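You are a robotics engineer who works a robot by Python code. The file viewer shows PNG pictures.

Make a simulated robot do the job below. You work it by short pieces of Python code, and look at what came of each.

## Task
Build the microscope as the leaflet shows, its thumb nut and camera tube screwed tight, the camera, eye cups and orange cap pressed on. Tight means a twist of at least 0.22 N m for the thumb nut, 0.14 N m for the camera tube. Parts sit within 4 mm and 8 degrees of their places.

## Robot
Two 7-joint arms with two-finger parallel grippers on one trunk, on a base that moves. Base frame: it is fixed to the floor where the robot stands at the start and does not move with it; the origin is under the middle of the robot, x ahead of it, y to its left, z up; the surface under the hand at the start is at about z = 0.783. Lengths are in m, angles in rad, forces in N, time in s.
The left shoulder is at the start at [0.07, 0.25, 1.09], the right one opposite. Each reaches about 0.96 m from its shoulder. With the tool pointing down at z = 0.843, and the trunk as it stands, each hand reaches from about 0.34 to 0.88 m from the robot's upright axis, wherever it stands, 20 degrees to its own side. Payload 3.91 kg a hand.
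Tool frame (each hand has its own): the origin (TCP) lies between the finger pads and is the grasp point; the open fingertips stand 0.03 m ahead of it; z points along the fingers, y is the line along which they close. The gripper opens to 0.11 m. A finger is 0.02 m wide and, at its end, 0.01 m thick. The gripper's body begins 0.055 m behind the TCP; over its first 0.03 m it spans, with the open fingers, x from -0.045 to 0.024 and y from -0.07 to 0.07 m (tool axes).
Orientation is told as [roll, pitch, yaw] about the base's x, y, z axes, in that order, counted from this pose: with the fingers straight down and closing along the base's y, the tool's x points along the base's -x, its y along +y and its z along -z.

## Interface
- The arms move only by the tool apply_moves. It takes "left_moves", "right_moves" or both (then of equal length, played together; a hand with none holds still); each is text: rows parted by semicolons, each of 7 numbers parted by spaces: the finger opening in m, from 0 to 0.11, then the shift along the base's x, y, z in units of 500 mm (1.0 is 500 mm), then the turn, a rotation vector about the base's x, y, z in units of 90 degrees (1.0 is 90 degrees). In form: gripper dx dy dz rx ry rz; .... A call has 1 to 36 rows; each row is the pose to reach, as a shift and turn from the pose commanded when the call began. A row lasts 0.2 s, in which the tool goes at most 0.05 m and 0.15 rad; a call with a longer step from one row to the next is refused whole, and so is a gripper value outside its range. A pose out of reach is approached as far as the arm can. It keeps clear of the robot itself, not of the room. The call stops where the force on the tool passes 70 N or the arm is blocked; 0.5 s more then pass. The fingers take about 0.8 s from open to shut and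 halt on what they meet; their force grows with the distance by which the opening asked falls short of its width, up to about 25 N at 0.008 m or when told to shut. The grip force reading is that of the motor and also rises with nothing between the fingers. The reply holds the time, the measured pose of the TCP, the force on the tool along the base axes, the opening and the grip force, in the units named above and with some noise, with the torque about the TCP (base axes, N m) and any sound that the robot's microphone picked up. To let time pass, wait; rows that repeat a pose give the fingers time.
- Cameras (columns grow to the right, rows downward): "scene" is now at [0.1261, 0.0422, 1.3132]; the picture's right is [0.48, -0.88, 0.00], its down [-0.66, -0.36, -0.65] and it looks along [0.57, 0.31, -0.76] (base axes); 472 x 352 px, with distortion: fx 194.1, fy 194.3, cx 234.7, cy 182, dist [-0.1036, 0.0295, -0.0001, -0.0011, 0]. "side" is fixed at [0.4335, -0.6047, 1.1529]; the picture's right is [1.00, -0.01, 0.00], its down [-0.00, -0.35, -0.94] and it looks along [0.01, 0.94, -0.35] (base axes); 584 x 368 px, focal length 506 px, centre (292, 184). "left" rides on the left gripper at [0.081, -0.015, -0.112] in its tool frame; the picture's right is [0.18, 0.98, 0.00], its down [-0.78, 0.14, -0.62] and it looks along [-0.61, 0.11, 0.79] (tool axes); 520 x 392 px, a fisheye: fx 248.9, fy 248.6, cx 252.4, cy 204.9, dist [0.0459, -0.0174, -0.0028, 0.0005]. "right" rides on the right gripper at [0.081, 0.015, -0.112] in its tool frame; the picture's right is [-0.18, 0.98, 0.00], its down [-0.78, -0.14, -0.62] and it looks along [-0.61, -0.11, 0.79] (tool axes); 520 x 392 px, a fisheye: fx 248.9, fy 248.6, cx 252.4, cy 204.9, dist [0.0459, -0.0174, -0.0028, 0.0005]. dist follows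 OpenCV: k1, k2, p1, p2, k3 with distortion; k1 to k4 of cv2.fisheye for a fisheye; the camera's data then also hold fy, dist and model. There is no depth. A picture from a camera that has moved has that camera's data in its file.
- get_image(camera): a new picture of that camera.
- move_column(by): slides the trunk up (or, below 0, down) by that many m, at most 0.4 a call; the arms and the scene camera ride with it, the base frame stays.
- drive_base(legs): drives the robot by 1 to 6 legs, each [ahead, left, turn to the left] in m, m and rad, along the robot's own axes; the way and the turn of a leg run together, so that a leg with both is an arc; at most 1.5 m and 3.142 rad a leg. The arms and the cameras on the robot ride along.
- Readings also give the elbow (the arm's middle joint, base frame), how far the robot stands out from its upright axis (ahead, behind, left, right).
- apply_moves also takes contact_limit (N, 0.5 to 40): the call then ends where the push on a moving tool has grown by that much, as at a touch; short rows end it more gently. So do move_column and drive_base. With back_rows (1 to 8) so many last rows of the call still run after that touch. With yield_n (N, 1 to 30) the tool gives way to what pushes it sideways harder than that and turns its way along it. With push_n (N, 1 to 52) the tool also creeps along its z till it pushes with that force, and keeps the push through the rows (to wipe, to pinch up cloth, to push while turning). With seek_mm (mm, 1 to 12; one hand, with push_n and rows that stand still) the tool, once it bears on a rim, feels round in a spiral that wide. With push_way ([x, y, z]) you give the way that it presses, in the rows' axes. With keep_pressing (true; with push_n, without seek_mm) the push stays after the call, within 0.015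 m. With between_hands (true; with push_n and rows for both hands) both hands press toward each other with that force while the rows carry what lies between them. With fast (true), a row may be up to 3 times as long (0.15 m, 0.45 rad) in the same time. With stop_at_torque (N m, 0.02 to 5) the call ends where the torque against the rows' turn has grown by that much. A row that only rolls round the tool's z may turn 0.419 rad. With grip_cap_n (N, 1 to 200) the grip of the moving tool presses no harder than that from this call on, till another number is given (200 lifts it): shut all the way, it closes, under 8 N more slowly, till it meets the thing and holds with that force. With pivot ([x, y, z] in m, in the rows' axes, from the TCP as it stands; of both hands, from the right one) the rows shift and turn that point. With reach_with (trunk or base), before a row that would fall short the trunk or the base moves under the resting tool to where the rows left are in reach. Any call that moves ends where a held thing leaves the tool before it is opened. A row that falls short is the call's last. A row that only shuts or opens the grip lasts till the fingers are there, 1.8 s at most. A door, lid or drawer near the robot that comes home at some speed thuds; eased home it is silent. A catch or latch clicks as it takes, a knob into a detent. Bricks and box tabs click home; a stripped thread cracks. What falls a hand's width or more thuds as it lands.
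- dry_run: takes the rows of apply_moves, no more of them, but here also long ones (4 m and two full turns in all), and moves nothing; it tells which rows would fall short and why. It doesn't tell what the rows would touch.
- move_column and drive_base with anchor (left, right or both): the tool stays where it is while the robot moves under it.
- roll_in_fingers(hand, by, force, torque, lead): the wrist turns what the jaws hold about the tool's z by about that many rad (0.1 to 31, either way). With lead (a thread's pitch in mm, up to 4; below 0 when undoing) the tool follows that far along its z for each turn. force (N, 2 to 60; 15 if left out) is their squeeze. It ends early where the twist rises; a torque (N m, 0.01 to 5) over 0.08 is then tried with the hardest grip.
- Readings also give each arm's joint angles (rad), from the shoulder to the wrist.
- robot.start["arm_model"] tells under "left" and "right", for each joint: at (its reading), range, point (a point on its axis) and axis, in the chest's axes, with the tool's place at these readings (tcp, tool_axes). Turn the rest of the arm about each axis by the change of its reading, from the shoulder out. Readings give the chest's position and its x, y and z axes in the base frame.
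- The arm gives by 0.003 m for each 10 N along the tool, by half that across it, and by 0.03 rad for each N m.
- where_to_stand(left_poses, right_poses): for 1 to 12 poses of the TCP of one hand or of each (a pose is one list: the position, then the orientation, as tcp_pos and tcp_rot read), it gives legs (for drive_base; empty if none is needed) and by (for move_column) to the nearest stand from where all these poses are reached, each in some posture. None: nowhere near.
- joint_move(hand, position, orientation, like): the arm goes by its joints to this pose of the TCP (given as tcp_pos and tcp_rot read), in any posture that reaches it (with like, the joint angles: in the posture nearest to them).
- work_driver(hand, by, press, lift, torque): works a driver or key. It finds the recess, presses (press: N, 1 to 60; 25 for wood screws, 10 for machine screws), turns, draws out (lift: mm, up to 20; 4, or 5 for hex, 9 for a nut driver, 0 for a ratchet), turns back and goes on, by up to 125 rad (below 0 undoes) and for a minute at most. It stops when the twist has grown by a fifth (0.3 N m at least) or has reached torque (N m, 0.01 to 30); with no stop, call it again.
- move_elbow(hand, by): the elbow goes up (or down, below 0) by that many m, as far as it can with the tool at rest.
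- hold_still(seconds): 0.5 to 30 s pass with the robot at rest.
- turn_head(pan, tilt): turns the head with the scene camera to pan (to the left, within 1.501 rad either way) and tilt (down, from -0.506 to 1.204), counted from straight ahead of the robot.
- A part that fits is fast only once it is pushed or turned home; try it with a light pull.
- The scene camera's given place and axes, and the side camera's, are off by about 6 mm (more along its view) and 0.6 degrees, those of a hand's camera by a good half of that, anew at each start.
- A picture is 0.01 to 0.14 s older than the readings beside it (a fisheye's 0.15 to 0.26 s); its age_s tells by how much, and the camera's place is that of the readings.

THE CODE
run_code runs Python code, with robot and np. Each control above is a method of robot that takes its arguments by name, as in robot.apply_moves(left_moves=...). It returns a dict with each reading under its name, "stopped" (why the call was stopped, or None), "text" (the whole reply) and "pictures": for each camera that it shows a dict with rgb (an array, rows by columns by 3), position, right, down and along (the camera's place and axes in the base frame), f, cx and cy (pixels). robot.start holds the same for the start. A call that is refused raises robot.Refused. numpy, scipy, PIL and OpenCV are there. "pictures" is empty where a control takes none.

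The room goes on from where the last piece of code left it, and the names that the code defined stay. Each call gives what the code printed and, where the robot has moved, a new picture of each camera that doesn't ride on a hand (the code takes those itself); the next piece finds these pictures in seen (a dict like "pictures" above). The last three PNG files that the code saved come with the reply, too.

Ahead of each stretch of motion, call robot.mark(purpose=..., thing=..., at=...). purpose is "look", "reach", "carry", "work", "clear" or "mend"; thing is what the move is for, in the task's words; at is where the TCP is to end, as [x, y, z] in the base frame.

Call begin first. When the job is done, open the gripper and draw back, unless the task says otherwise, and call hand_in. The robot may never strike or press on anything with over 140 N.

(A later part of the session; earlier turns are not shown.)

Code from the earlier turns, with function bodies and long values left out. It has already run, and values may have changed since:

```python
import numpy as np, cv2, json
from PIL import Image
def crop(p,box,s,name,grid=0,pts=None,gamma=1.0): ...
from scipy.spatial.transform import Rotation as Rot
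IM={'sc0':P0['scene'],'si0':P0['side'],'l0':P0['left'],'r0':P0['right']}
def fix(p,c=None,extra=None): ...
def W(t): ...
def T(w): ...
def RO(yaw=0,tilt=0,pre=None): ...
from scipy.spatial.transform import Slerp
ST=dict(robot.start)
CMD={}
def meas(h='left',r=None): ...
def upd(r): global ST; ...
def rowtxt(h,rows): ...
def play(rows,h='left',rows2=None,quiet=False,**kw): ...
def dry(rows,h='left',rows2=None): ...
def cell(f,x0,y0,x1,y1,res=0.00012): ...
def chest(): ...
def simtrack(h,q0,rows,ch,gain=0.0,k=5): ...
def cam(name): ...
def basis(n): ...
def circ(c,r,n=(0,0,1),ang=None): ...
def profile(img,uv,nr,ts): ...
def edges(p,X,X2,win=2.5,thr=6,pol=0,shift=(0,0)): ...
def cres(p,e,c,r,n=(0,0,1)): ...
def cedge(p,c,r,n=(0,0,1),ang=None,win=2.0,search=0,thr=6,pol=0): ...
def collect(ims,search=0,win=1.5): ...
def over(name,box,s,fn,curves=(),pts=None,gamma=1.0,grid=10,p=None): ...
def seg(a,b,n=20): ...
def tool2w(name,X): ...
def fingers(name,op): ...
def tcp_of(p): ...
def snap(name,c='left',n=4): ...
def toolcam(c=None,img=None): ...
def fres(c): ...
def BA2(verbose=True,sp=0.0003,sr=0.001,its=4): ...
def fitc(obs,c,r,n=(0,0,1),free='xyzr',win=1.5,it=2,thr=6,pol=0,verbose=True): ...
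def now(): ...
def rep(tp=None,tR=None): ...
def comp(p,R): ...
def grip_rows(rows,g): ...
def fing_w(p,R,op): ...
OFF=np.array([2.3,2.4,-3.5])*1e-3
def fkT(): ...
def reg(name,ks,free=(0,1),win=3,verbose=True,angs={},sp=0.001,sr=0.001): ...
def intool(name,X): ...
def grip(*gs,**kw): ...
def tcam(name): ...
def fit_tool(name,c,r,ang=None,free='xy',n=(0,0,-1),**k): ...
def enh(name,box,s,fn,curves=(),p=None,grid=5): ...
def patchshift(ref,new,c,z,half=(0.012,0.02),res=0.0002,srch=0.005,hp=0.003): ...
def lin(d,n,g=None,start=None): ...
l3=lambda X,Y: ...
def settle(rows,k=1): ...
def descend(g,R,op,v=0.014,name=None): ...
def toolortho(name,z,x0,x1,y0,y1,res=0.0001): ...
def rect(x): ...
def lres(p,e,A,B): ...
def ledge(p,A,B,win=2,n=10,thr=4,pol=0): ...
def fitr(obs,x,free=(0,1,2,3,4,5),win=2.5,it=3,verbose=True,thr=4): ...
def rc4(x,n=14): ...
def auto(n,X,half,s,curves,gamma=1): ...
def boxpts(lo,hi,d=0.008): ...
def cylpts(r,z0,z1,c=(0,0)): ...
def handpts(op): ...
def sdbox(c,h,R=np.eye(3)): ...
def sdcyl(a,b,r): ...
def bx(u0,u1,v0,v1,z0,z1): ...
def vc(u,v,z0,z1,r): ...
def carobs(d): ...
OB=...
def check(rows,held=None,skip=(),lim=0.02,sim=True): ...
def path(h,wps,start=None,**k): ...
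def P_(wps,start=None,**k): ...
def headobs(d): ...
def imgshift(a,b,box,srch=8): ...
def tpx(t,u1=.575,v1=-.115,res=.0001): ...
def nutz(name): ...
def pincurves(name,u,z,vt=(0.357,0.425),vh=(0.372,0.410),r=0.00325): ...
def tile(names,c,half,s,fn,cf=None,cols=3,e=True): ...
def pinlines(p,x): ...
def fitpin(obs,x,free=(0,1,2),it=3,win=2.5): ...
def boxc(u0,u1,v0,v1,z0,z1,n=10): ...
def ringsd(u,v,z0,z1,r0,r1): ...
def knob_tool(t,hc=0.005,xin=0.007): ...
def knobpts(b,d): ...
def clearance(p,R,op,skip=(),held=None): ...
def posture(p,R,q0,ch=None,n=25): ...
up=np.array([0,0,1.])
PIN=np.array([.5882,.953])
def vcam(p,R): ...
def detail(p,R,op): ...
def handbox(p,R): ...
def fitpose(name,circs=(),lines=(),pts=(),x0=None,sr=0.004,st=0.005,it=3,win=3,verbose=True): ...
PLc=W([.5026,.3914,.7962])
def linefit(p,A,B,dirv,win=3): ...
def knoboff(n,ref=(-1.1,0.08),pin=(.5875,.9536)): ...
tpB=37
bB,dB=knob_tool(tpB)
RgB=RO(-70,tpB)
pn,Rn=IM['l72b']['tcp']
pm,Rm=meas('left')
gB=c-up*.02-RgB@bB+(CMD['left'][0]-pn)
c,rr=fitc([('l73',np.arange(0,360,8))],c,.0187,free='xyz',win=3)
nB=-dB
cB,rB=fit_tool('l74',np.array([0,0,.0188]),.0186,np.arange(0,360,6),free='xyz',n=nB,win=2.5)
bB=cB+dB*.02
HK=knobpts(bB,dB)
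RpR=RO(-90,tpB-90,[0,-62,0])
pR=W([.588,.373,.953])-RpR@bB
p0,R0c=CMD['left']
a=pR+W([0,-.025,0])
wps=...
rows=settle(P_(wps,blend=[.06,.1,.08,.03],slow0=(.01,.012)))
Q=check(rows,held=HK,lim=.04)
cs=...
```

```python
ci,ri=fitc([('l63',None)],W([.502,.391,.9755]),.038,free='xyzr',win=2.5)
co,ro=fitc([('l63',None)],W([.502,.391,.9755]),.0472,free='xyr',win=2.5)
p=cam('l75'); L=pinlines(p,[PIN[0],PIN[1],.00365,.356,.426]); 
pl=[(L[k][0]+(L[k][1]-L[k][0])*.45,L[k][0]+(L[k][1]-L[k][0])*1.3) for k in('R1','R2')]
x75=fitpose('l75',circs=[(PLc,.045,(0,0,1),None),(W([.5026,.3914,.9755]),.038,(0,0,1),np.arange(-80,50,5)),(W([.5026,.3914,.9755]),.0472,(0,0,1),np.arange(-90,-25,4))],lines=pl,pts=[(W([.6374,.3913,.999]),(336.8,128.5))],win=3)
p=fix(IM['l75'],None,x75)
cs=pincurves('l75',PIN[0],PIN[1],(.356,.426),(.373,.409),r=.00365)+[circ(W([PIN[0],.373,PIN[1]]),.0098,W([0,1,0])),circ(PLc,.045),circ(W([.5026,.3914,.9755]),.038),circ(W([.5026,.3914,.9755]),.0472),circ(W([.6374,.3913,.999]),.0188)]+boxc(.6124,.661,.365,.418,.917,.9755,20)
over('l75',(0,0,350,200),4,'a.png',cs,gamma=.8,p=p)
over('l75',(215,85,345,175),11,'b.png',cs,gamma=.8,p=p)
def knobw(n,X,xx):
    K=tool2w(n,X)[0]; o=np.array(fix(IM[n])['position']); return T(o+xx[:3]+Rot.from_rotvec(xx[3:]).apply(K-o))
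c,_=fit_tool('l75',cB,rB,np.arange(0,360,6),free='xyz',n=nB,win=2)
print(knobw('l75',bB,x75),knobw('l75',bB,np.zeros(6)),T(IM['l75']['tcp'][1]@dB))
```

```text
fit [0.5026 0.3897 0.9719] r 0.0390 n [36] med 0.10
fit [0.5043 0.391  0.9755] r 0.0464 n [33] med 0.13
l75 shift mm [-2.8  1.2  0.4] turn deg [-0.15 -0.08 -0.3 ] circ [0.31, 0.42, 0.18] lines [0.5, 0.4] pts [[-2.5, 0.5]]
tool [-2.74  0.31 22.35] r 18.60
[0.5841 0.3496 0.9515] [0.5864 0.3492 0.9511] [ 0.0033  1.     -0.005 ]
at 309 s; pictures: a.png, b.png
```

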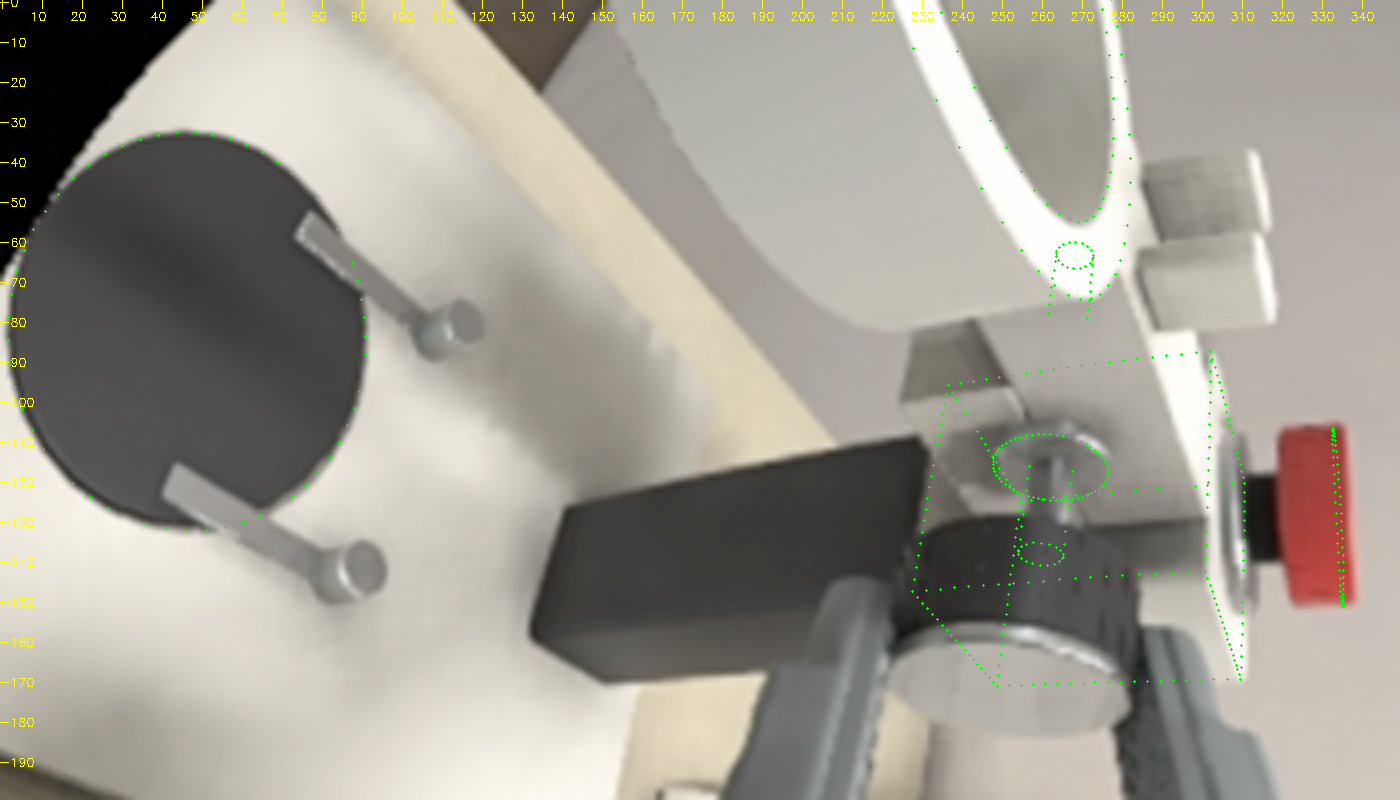

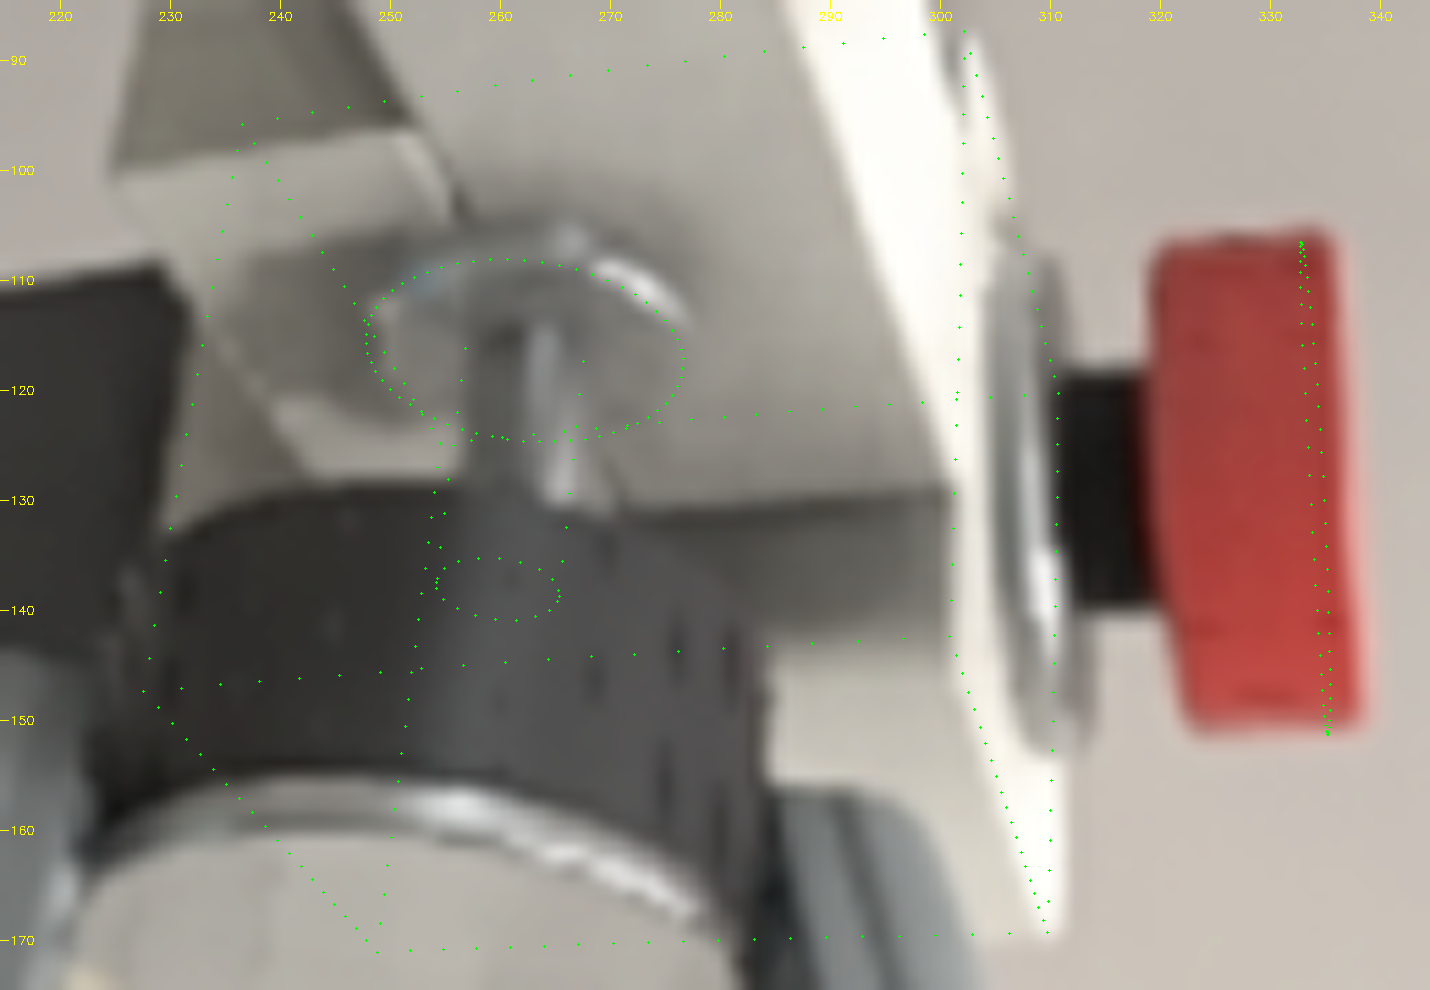

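```python
a0=CMD['left'][0]+W([.0022,0,.0011])
rows=[(a0+W([0,d,0]),RpR,.026) for d in(.002,.004,.007,.010,.013,.016,.019,.022,.025,.027)]
robot.mark(purpose="work",thing="right focus knob",at=[float(x) for x in rows[-1][0]])
r=play(rows,contact_limit=6); pn,Rn=rep(); print('underside',T(pn+Rn@bB))
snap('l76',n=6)
def poseR(n):
    return fitpose(n,circs=[(PLc,.045,(0,0,1),None),(W([.5026,.3914,.9755]),.038,(0,0,1),np.arange(-80,50,5)),(W([.5026,.3914,.9755]),.0472,(0,0,1),np.arange(-90,-25,4))],lines=[(W([.57,.376,.9755]),W([.61,.376,.9755]))],x0=x75,win=3)
xa=poseR('l75'); xb=poseR('l76'); print(knobw('l75',bB,xa),knobw('l76',bB,xb))
cs=pincurves('l76',PIN[0],PIN[1],(.356,.426),(.373,.409),r=.00365)+[circ(W([PIN[0],.373,PIN[1]]),.0098,W([0,1,0]))]
over('l76',(205,85,345,195),9,'a.png',cs,gamma=.8,p=fix(IM['l76'],None,xb));
```

```text
t=310.9 stop: stopped in row 5 (left hand): the force on the tool changed by as much as was asked; the commanded pose now lies on the row's line, as far along as the tool got | T [0.5797 0.3195 0.9585] rot [ 72.19  21.83 -40.6 ] F [ 0.1 -1.7  0.1] M [0.01 0.01 0.02] open 0.0367 grip 25.0
   q [1.482, 1.293, -2.175, 1.967, 0.267, -1.85, 0.396] elbow [0.3444 0.4403 1.2368]
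    left joints allow a turn about the tool's z of: [3.491, -2.793] / stopped in row 5 (left hand): the force on the tool changed by as much as was asked; the commanded pose now lies on the row's line, as far along as the tool got
   err mm [ -0.3 -20.6  -1.5] deg [-0.17 -0.11 -0.1 ]
now T [0.5795 0.3195 0.9601] rot [ 72.08  21.81 -40.55] | vs cmd mm [-0.2 -0.   1.6] deg [-0.1   0.06  0.1 ]
underside [0.5898 0.3544 0.954 ]
l75 shift mm [-2.5  0.8  0.3] turn deg [-0.1  -0.16 -0.06] circ [0.31, 0.3, 0.19] lines [-0.3] pts []
l76 shift mm [-3.  -0.4 -0.3] turn deg [-0.12 -0.14 -0.1 ] circ [0.39, 0.3, 0.21] lines [-0.4] pts []
[0.5841 0.3498 0.9517] [0.587  0.3536 0.9538]
at 311 s; pictures: scene, side, a.png
```

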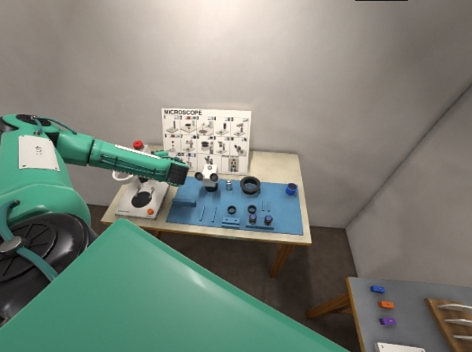

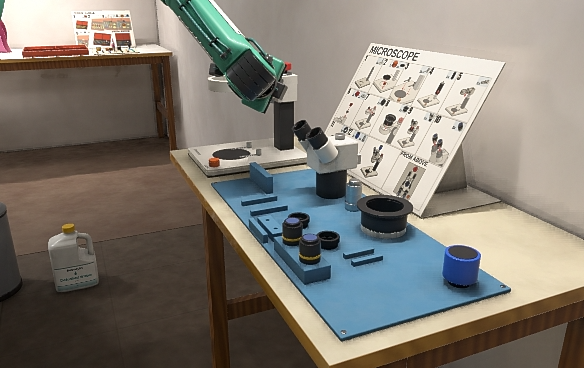

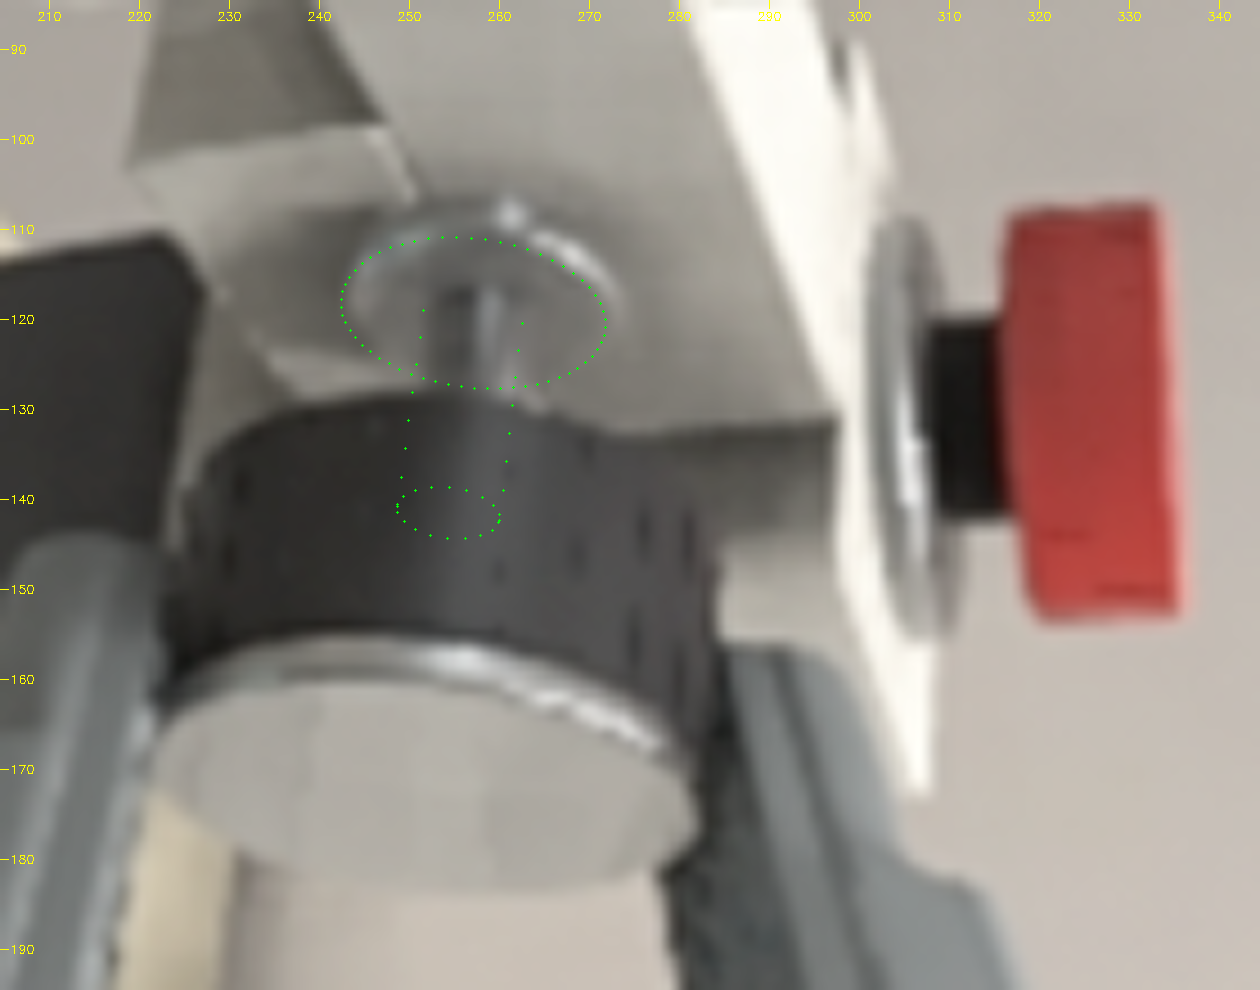

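```python
p,R=CMD['left']
r=play([(p,R,.026)]*3,push_n=12,seek_mm=3.5,push_way=[float(k) for k in W([0,1,0])]); pn,Rn=rep(); print('underside',T(pn+Rn@bB))
snap('l77',n=6); xb=poseR('l77'); print(knobw('l77',bB,xb))
cs=[circ(W([PIN[0],.373,PIN[1]]),.0098,W([0,1,0]))]
over('l77',(205,85,345,195),9,'a.png',cs,gamma=.8,p=fix(IM['l77'],None,xb));
```

```text
t=315.7 stop: stopped in row 3 (left hand): it sank and bears again, or is held from two sides; the commanded pose is now the measured one | T [0.5754 0.3363 0.9622] rot [ 71.85  21.66 -41.46] F [ 1.8 -6.1  0. ] M [-0.03 -0.04 -0.07] open 0.0367 grip 25.0
   q [1.475, 1.347, -2.166, 1.979, 0.227, -1.812, 0.372] elbow [0.3309 0.4508 1.2371]
    left_mean force: [2.02, -5.81, -0.3] / right_mean force: [0.01, -0.09, 0.03] / left joints allow a turn about the tool's z of: [3.491, -2.618] / the left tool went since the first touch: [-0.0103, 0.0149, 0.0012] / stopped in row 3 (left hand): it sank and bears again, or is held from two sides; the commanded pose is now the measured one
   err mm [-4.3 16.8  3.7] deg [-0.35  0.08 -0.73]
now T [0.5748 0.3357 0.9615] rot [ 71.89  21.65 -41.41] | vs cmd mm [-0.6 -0.6 -0.7] deg [ 0.02 -0.03  0.04]
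underside [0.5855 0.3704 0.9553]
l77 shift mm [ 0.7  2.  -0.1] turn deg [-0.41  0.37 -0.02] circ [0.4, 0.32, 0.56] lines [-0.1] pts []
[0.5859 0.372  0.9539]
at 316 s; pictures: scene, side, a.png
```

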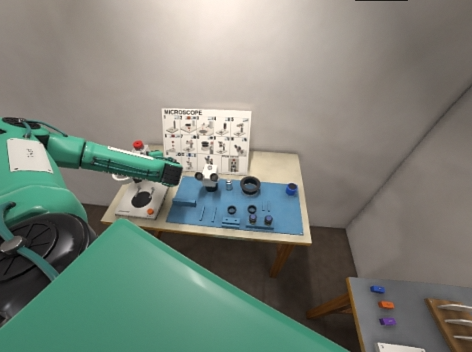

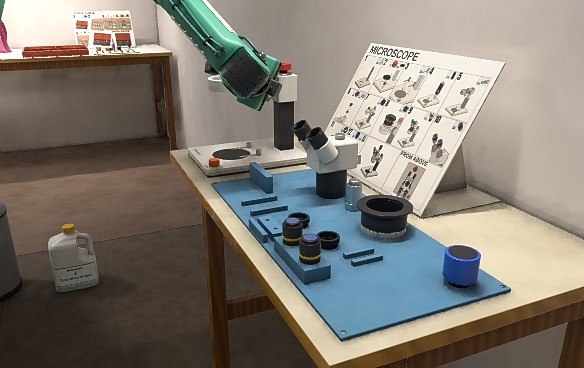

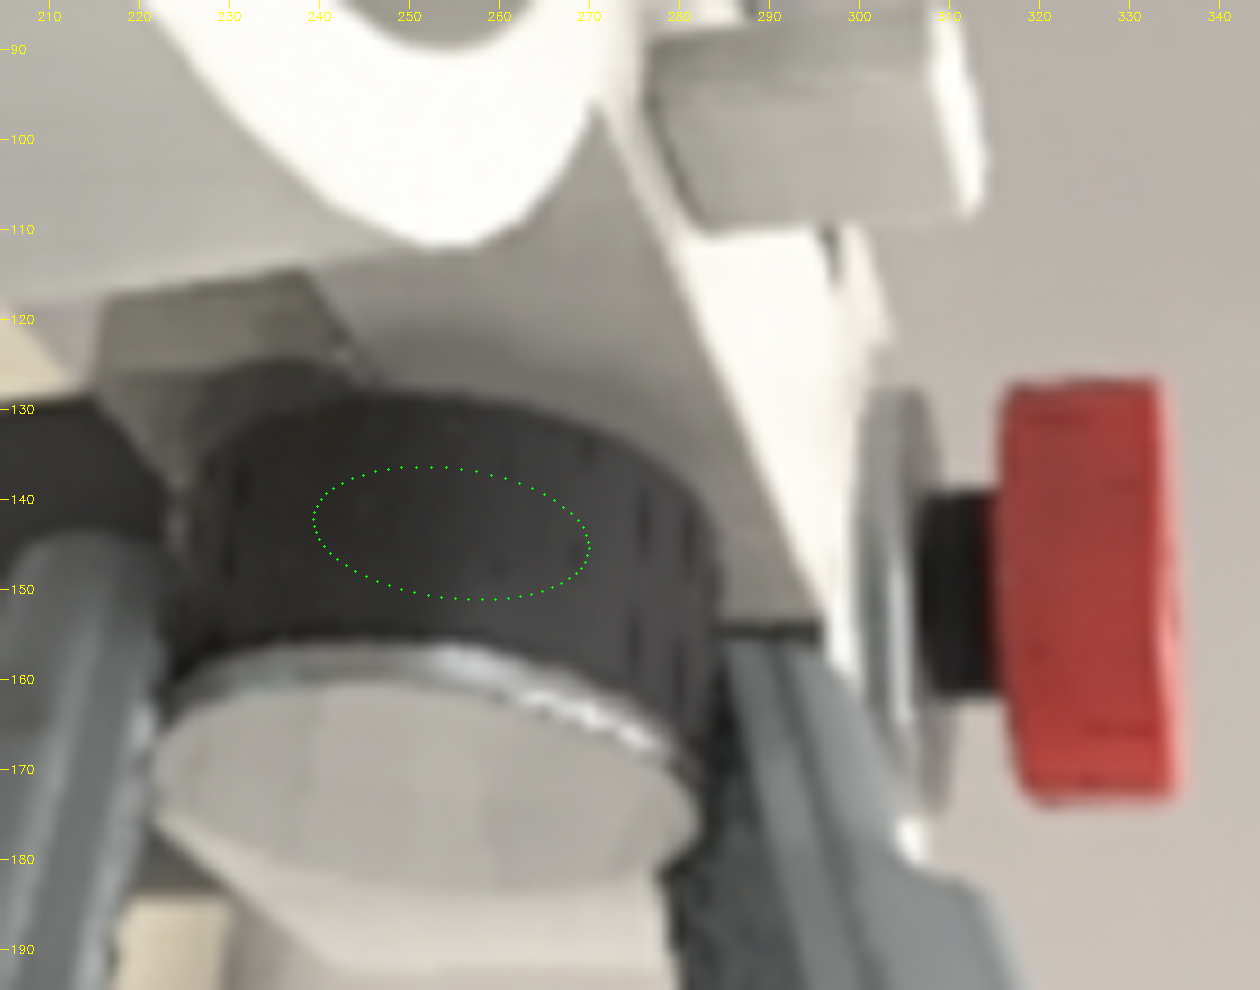

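```python
OB['knobR']=[sdcyl([.588,.351,.953],[.588,.373,.953],.019)]
LT=W([.617,-.0836,.828])
snap('si77','side',n=10)
cs=[circ(LT,.0456),circ(LT,.031),circ(LT-up*.003,.0456,ang=np.arange(160,340,6)),circ(LT-up*.043,.036,ang=np.arange(160,340,6)),circ(LT-up*.035,.036,ang=np.arange(160,340,6))]
enh('si77',(335,170,425,250),13,'a.png',cs)
cs=[circ(LT,.0456),circ(LT,.031),circ(LT-up*.003,.0456),circ(LT-up*.043,.036),circ(LT-up*.035,.036)]
over('l64',(90,0,270,90),7,'b.png',cs,gamma=.6)
Image.fromarray(cv2.resize((255*(IM['l72b']['rgb']/255.)**.55).astype(np.uint8),None,fx=2.2,fy=2.2,interpolation=cv2.INTER_CUBIC)).save('c.png')
```

```text
at 316 s; pictures: a.png, b.png, c.png
```

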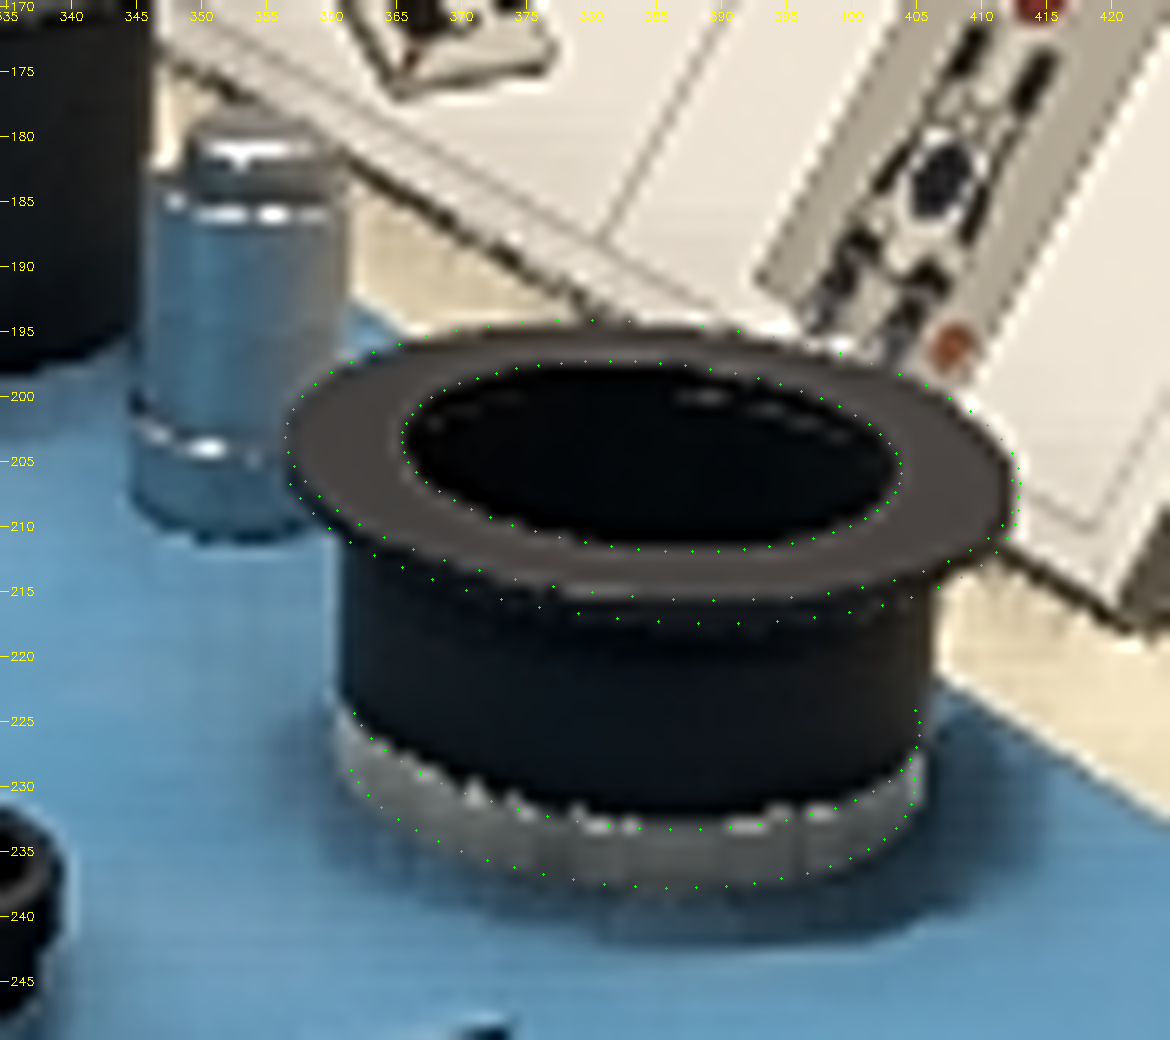

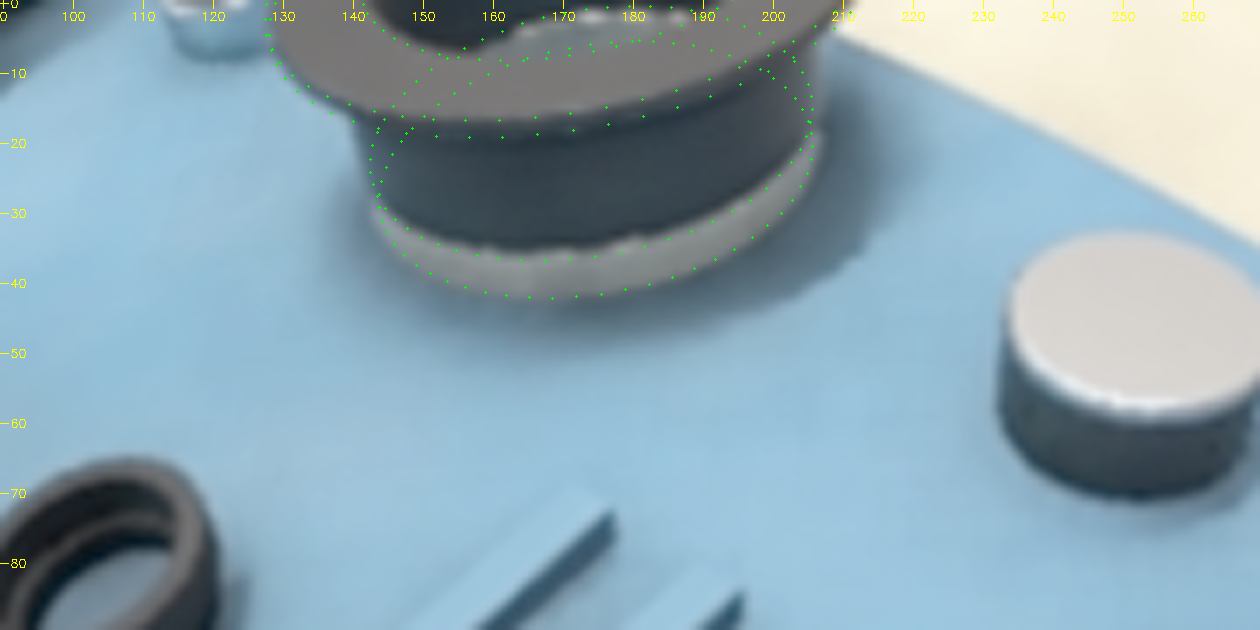

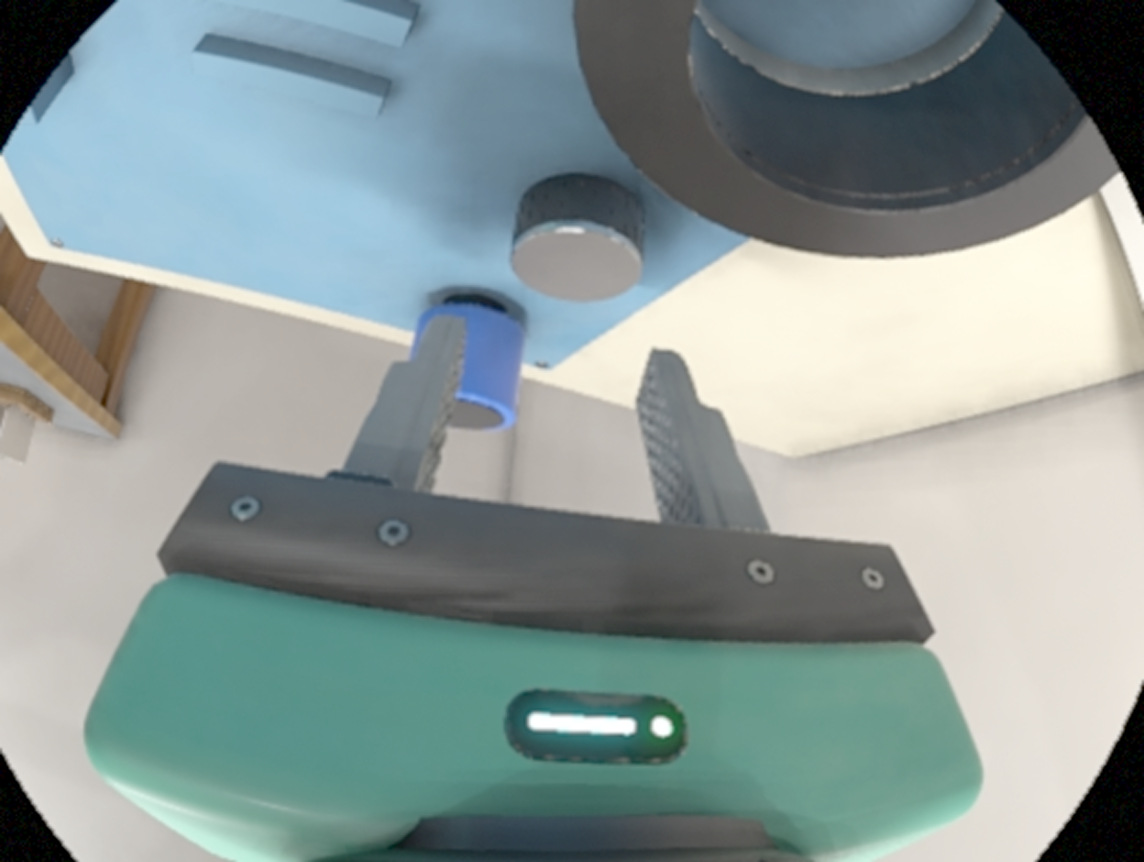

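```python
p0,R0c=CMD['left']
RgL=RO(-10); gL=LT+up*(.0315-.006)
wps=[(p0+W([-.003,-.045,.0016]),R0c,.048),(W([.57,.20,1.04]),RO(-70,-35,[0,-35,0]),.08),(W([.61,-.03,1.02]),RO(-20,-3),.106),(gL+up*.09,RgL,.106),(gL+up*.035,RgL,.106)]
r0=[(p0,R0c,.0455)]
rows=settle(P_(wps,start=r0[0],blend=[.02,.08,.08,.04],slow0=(.02,.010)))
Q=check(r0+rows,lim=.03); print(Q[::3].round(2)); d=dry(r0+rows)
if 'every row is in reach' in d['text']:
    robot.mark(purpose="clear",thing="right focus knob",at=[float(k) for k in wps[0][0]])
    play(r0)
```

```text
24 rows; near: {'fing-column': (25.8, 0), 'fing-carrier': (7.5, 0), 'fing-nut': (23.6, 0), 'fing-pins': (16.6, 0), 'fing-knobR': (1.6, 0), 'fing-tube': (25.0, 22)}
  q end [ 1.34  0.7  -1.69  1.45  1.43 -1.29  1.01] min margin [1.35 1.1  0.41 0.44 1.31 0.11 1.99]
[[ 1.46  1.34 -2.16  1.97  0.23 -1.8   0.37]
 [ 1.44  1.29 -2.13  1.98  0.26 -1.86  0.38]
 [ 1.53  1.28 -1.99  2.06  0.56 -1.84  0.27]
 [ 1.62  1.22 -1.84  2.01  1.02 -1.78  0.2 ]
 [ 1.59  1.04 -1.73  1.83  1.33 -1.72  0.49]
 [ 1.53  0.91 -1.64  1.66  1.53 -1.56  0.74]
 [ 1.41  0.74 -1.66  1.51  1.46 -1.37  1.02]
 [ 1.34  0.7  -1.68  1.45  1.43 -1.3   1.01]]
24 rows: every row is in reach
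t=317.2 stop: None | T [0.5762 0.3379 0.9631] rot [ 71.73  21.77 -41.35] F [0.1 0.3 0.4] M [-0.   -0.01  0.  ] open 0.0456 grip 0.0
   q [1.475, 1.351, -2.164, 1.979, 0.227, -1.81, 0.367] elbow [0.3281 0.4543 1.2351]
    left_mean force: [0.3, -0.33, -0.12] / right_mean force: [0.07, 0.16, 0.17] / left joints allow a turn about the tool's z of: [3.491, -2.618]
   err mm [0.8 1.6 0.9] deg [-0.    0.16  0.16]
at 317 s; pictures: scene, side
```

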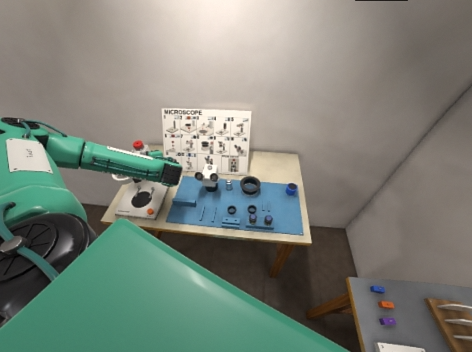

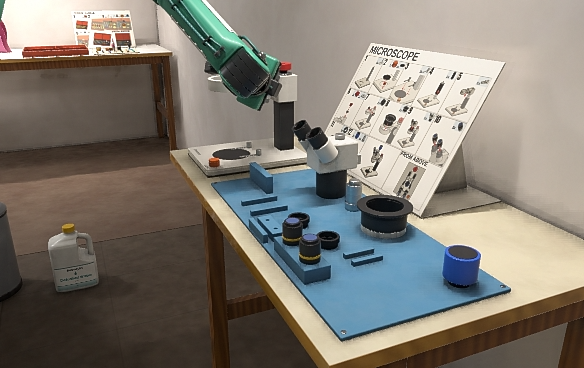

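```python
robot.mark(purpose="reach",thing="ring light",at=[float(k) for k in gL])
play(rows); rep(); snap('l78',n=6)
c1,r1=fitc([('l78',np.arange(100,260,5))],LT,.0456,free='xy',win=4)
c2,r2=fitc([('l78',None)],LT,.031,free='xyr',win=4)
over('l78',(130,40,390,260),4,'a.png',[circ(c1,.0456),circ(c2,r2)]+fingers('l78',ST['left_opening']),gamma=.7)
snap('sc78','scene',n=8); snap('si78','side',n=8)
Image.fromarray(np.hstack([crop(IM['sc78'],(100,130,180,220),8,None),crop(IM['si78'],(200,45,310,135),8,None)])).save('b.png')
```

```text
t=322.5 stop: None | T [ 0.6178 -0.0804  0.8864] rot [  0.11  -0.06 -10.07] F [-0.1 -0.6  0. ] M [-0.02  0.01  0.  ] open 0.1058 grip 0.1
   q [1.335, 0.712, -1.67, 1.468, 1.412, -1.302, 1.011] elbow [0.4619 0.2417 1.1805]
    left joints allow a turn about the tool's z of: [4.014, -1.92]
   err mm [ 0.8  3.2 -2.1] deg [ 0.1  -0.08 -0.07]
now T [ 0.6174 -0.0794  0.8863] rot [  0.1    0.08 -10.04] | vs cmd mm [ 0.4  4.2 -2.2] deg [ 0.11  0.06 -0.05]
fit [ 0.6169 -0.0819  0.828 ] r 0.0456 n [32] med 0.21
fit [ 0.6172 -0.0817  0.828 ] r 0.0310 n [35] med 0.20
at 323 s; pictures: scene, side, a.png, b.png
```

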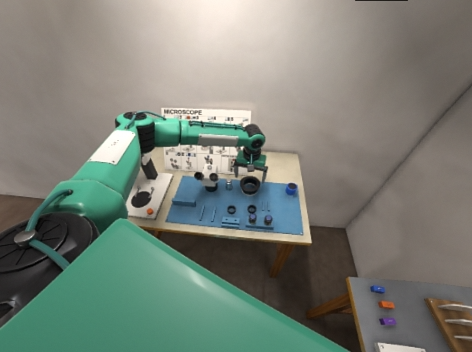

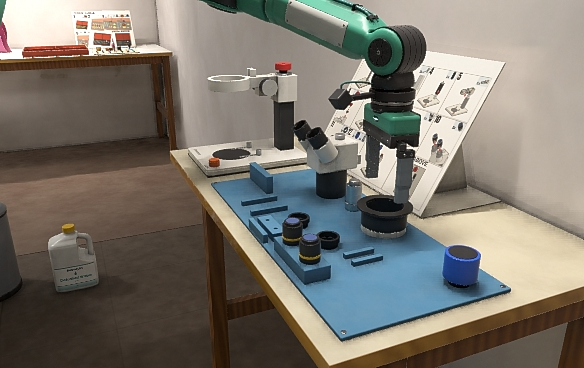

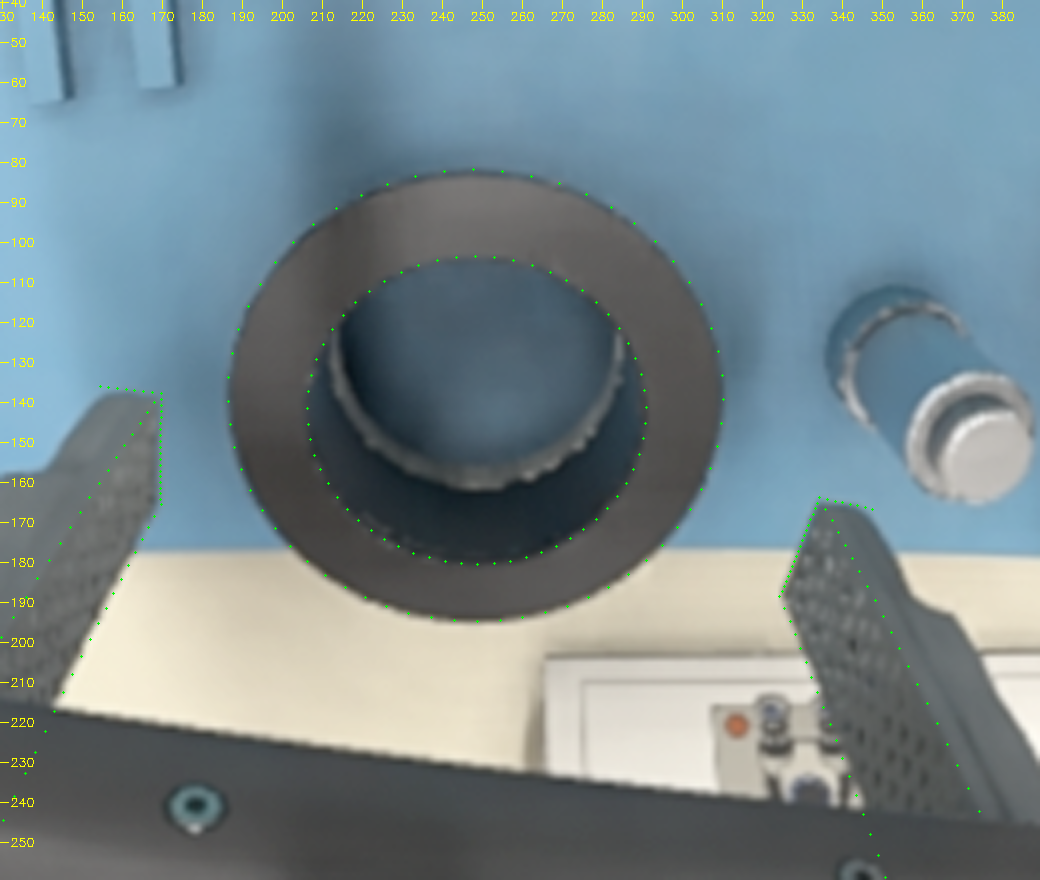

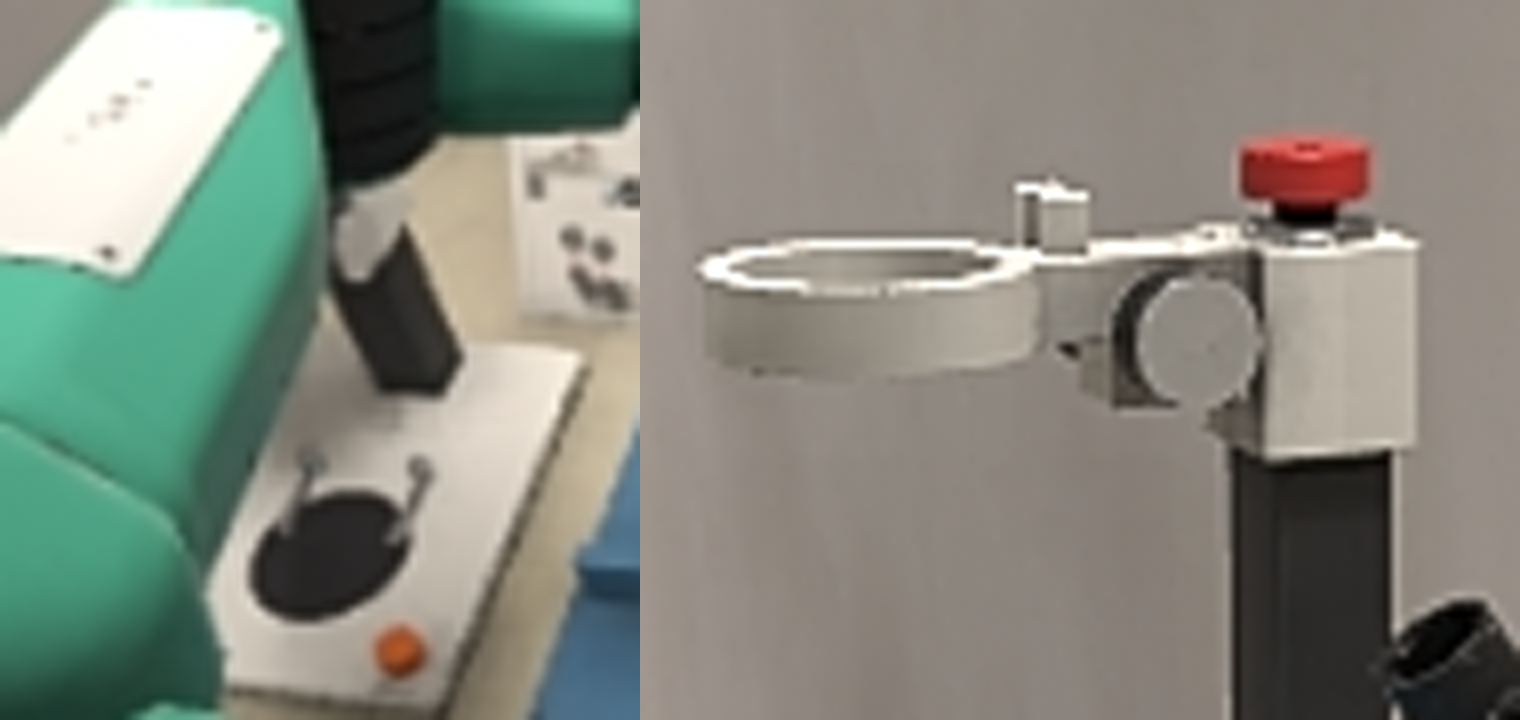

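```python
CMD['left']=(CMD['left'][0]+W([.0004,.0022,-.0005]),CMD['left'][1])
g=W([.617,-.0826,.8540])
descend(g,RgL,.102,name='l79')
c1,r1=fitc([('l79',np.arange(100,260,5))],c1,.0456,free='xyz',win=3)
c2,r2=fitc([('l79',None)],c2,.031,free='xyz',win=3)
print(intool('l79',c1)*1000,intool('l79',c2)*1000)
over('l79',(130,60,390,260),4,'a.png',[circ(c1,.0456),circ(c2,.031)]+fingers('l79',ST['left_opening']),gamma=.7)
snap('si79','side',n=8); enh('si79',(345,170,425,240),12,'b.png');
```

```text
t=323.8 stop: None | T [ 0.6179 -0.0806  0.8519] rot [  0.17   0.23 -10.07] F [-0.4  0.1  0. ] M [ 0.05 -0.    0.01] open 0.1032 grip 0.0
   q [1.283, 0.688, -1.676, 1.422, 1.384, -1.258, 1.0] elbow [0.4588 0.2367 1.1603]
    left joints allow a turn about the tool's z of: [4.014, -1.92]
   err mm [ 0.9  2.  -2.1] deg [ 0.21  0.2  -0.07]
now T [ 0.6158 -0.0804  0.8521] rot [  0.1    0.28 -10.01] | vs cmd mm [-1.2  2.2 -1.9] deg [ 0.15  0.26 -0.01]
fit [ 0.6151 -0.0834  0.8265] r 0.0456 n [31] med 0.16
fit [ 0.6155 -0.0831  0.8256] r 0.0310 n [30] med 0.13
[-0.0218 -3.0855 25.651 ] [-0.3206 -2.7211 26.5047]
at 324 s; pictures: scene, side, a.png, b.png
```

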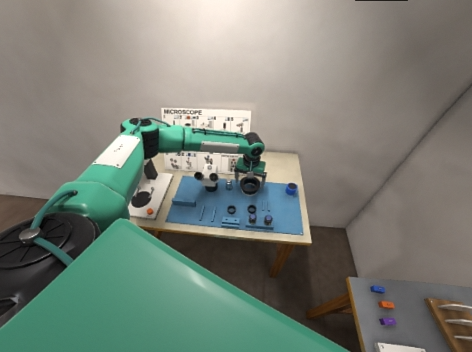

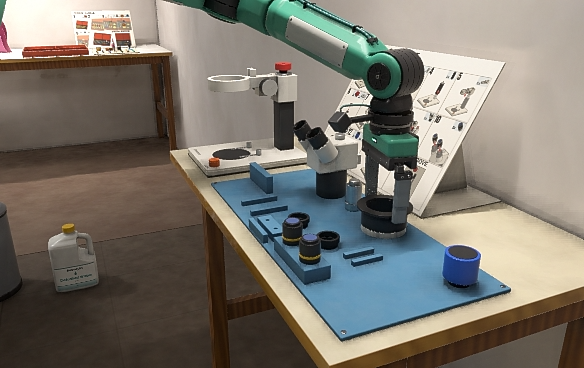

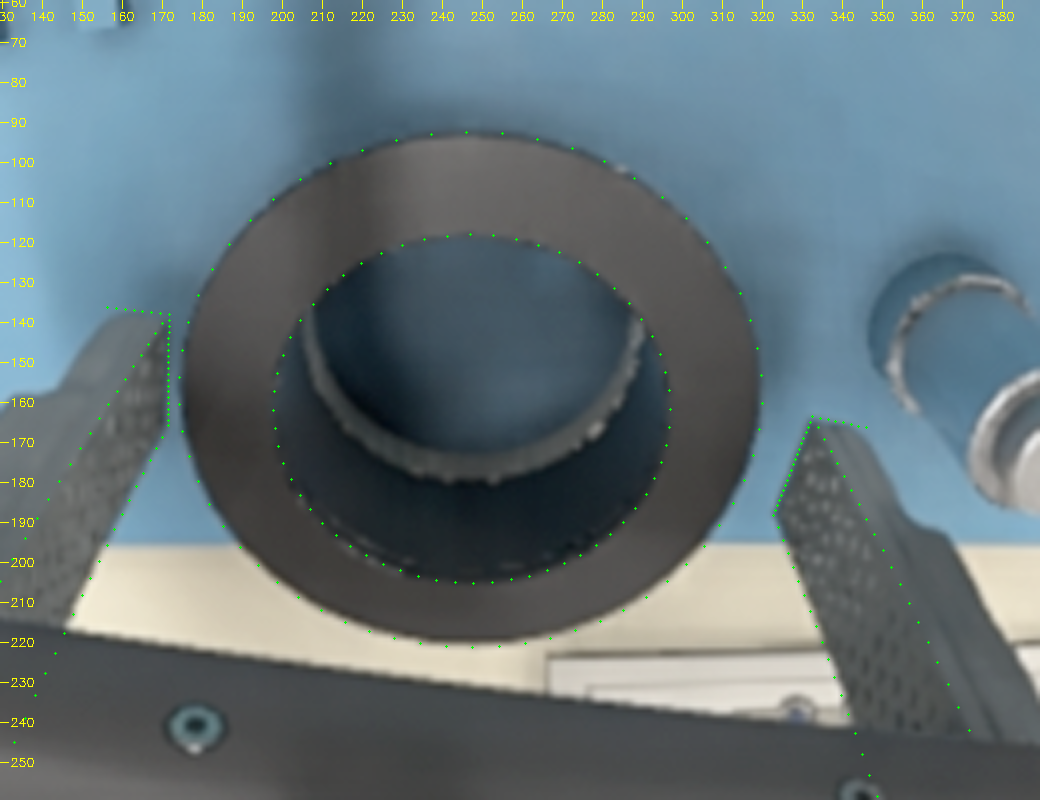

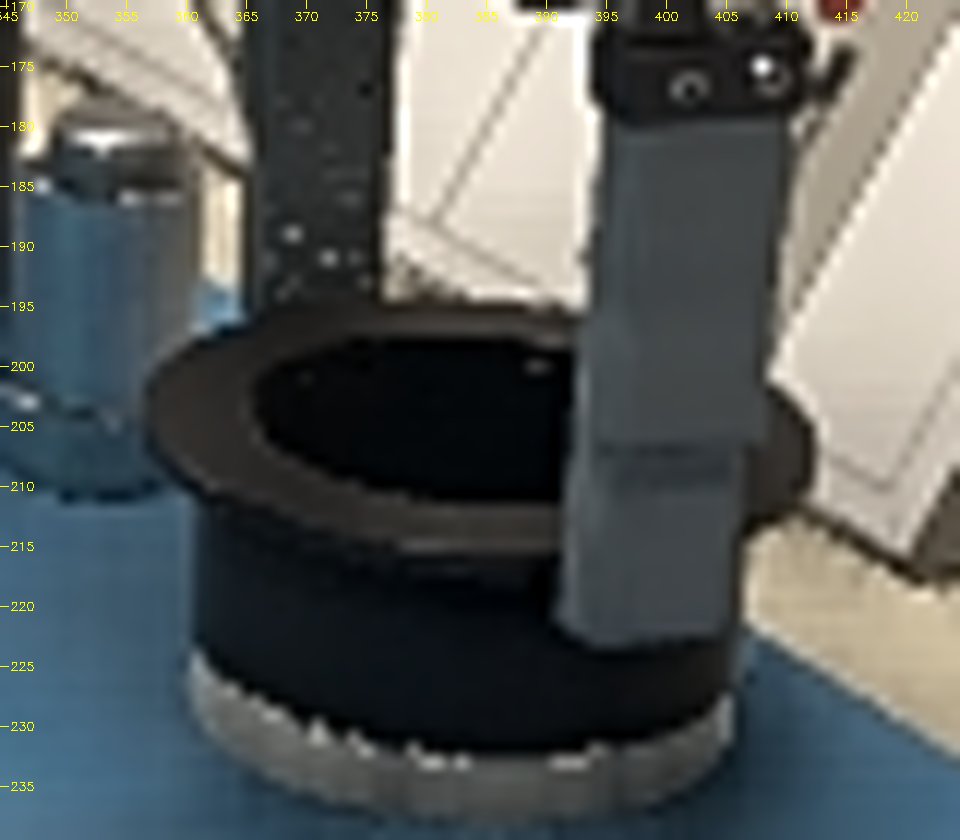

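```python
p,R=CMD['left']; p=p+R[:,1]*-.002
play([(p,R,.097),(p,R,.083)]); snap('l80',n=6); rep()
cL,rL=fit_tool('l80',np.array([0,0,.0255]),.0456,np.arange(100,260,5),free='xyz',win=3)
cL2,rL2=fit_tool('l80',np.array([0,0,.0255]),.031,None,free='xyz',win=3)
cL=np.array([.0003,0,.0245]); HL=np.vstack([cylpts(.037,.0245,.0675),cylpts(.037,.0675,.0675),cylpts(.0456,.0245,.0245),cylpts(.0456,.0275,.0275)])
OB.pop('light',None)
RING=W([.5026,.3912,.9755]); RpLt=RO(0)
a=RING+up*(.0675+.010)
p0,R0c=CMD['left']
wps=[(p0+up*.12,R0c,.083),(W([.56,.10,1.075]),RO(-6),.083),(a+up*.03,RpLt,.083),(a,RpLt,.083)]
rows=settle(P_(wps,blend=[.07,.12,.03],slow0=(.01,.012),v=.04))
Q=check(rows,held=HL,lim=.04); print(Q[::3].round(2)); d=dry(rows)
```

```text
t=324.7 stop: None | T [ 0.6167 -0.0832  0.8519] rot [ -0.11   0.29 -10.01] F [ 0.6  0.6 -0.8] M [-0.06 -0.01  0.02] open 0.0901 grip 20.3
   q [1.283, 0.686, -1.672, 1.422, 1.386, -1.257, 1.002] elbow [0.4613 0.2342 1.1633]
    left joints allow a turn about the tool's z of: [4.014, -1.92]
   err mm [ 0.1  1.3 -2.1] deg [-0.06  0.3  -0.01]
now T [ 0.6149 -0.0836  0.8541] rot [ -0.15   0.21 -10.06] | vs cmd mm [-1.7  0.9  0.1] deg [-0.11  0.24 -0.06]
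tool [-0.18 -0.02 25.31] r 45.60
tool [-0.57  0.26 25.1 ] r 31.00
22 rows; near: {'fing-tube': (18.8, 0), 'held-table': (2.9, 0), 'held-tube': (35.5, 0), 'held-head': (29.7, 7), 'held-carrier': (10.0, 20)}
  q end [ 1.55  1.83 -1.6   1.86  1.57 -1.53  0.43] min margin [1.38 0.73 0.89 0.55 1.28 0.4  1.97]
[[ 1.28  0.68 -1.67  1.42  1.39 -1.26  0.99]
 [ 1.39  0.74 -1.64  1.51  1.45 -1.38  1.02]
 [ 1.5   0.96 -1.6   1.73  1.52 -1.49  1.03]
 [ 1.56  1.23 -1.58  1.9   1.57 -1.56  0.97]
 [ 1.59  1.5  -1.56  1.97  1.58 -1.59  0.8 ]
 [ 1.59  1.73 -1.55  1.93  1.58 -1.61  0.57]
 [ 1.57  1.84 -1.58  1.86  1.57 -1.56  0.43]
 [ 1.55  1.83 -1.6   1.86  1.57 -1.53  0.43]]
22 rows: every row is in reach
at 325 s; pictures: scene, side
```

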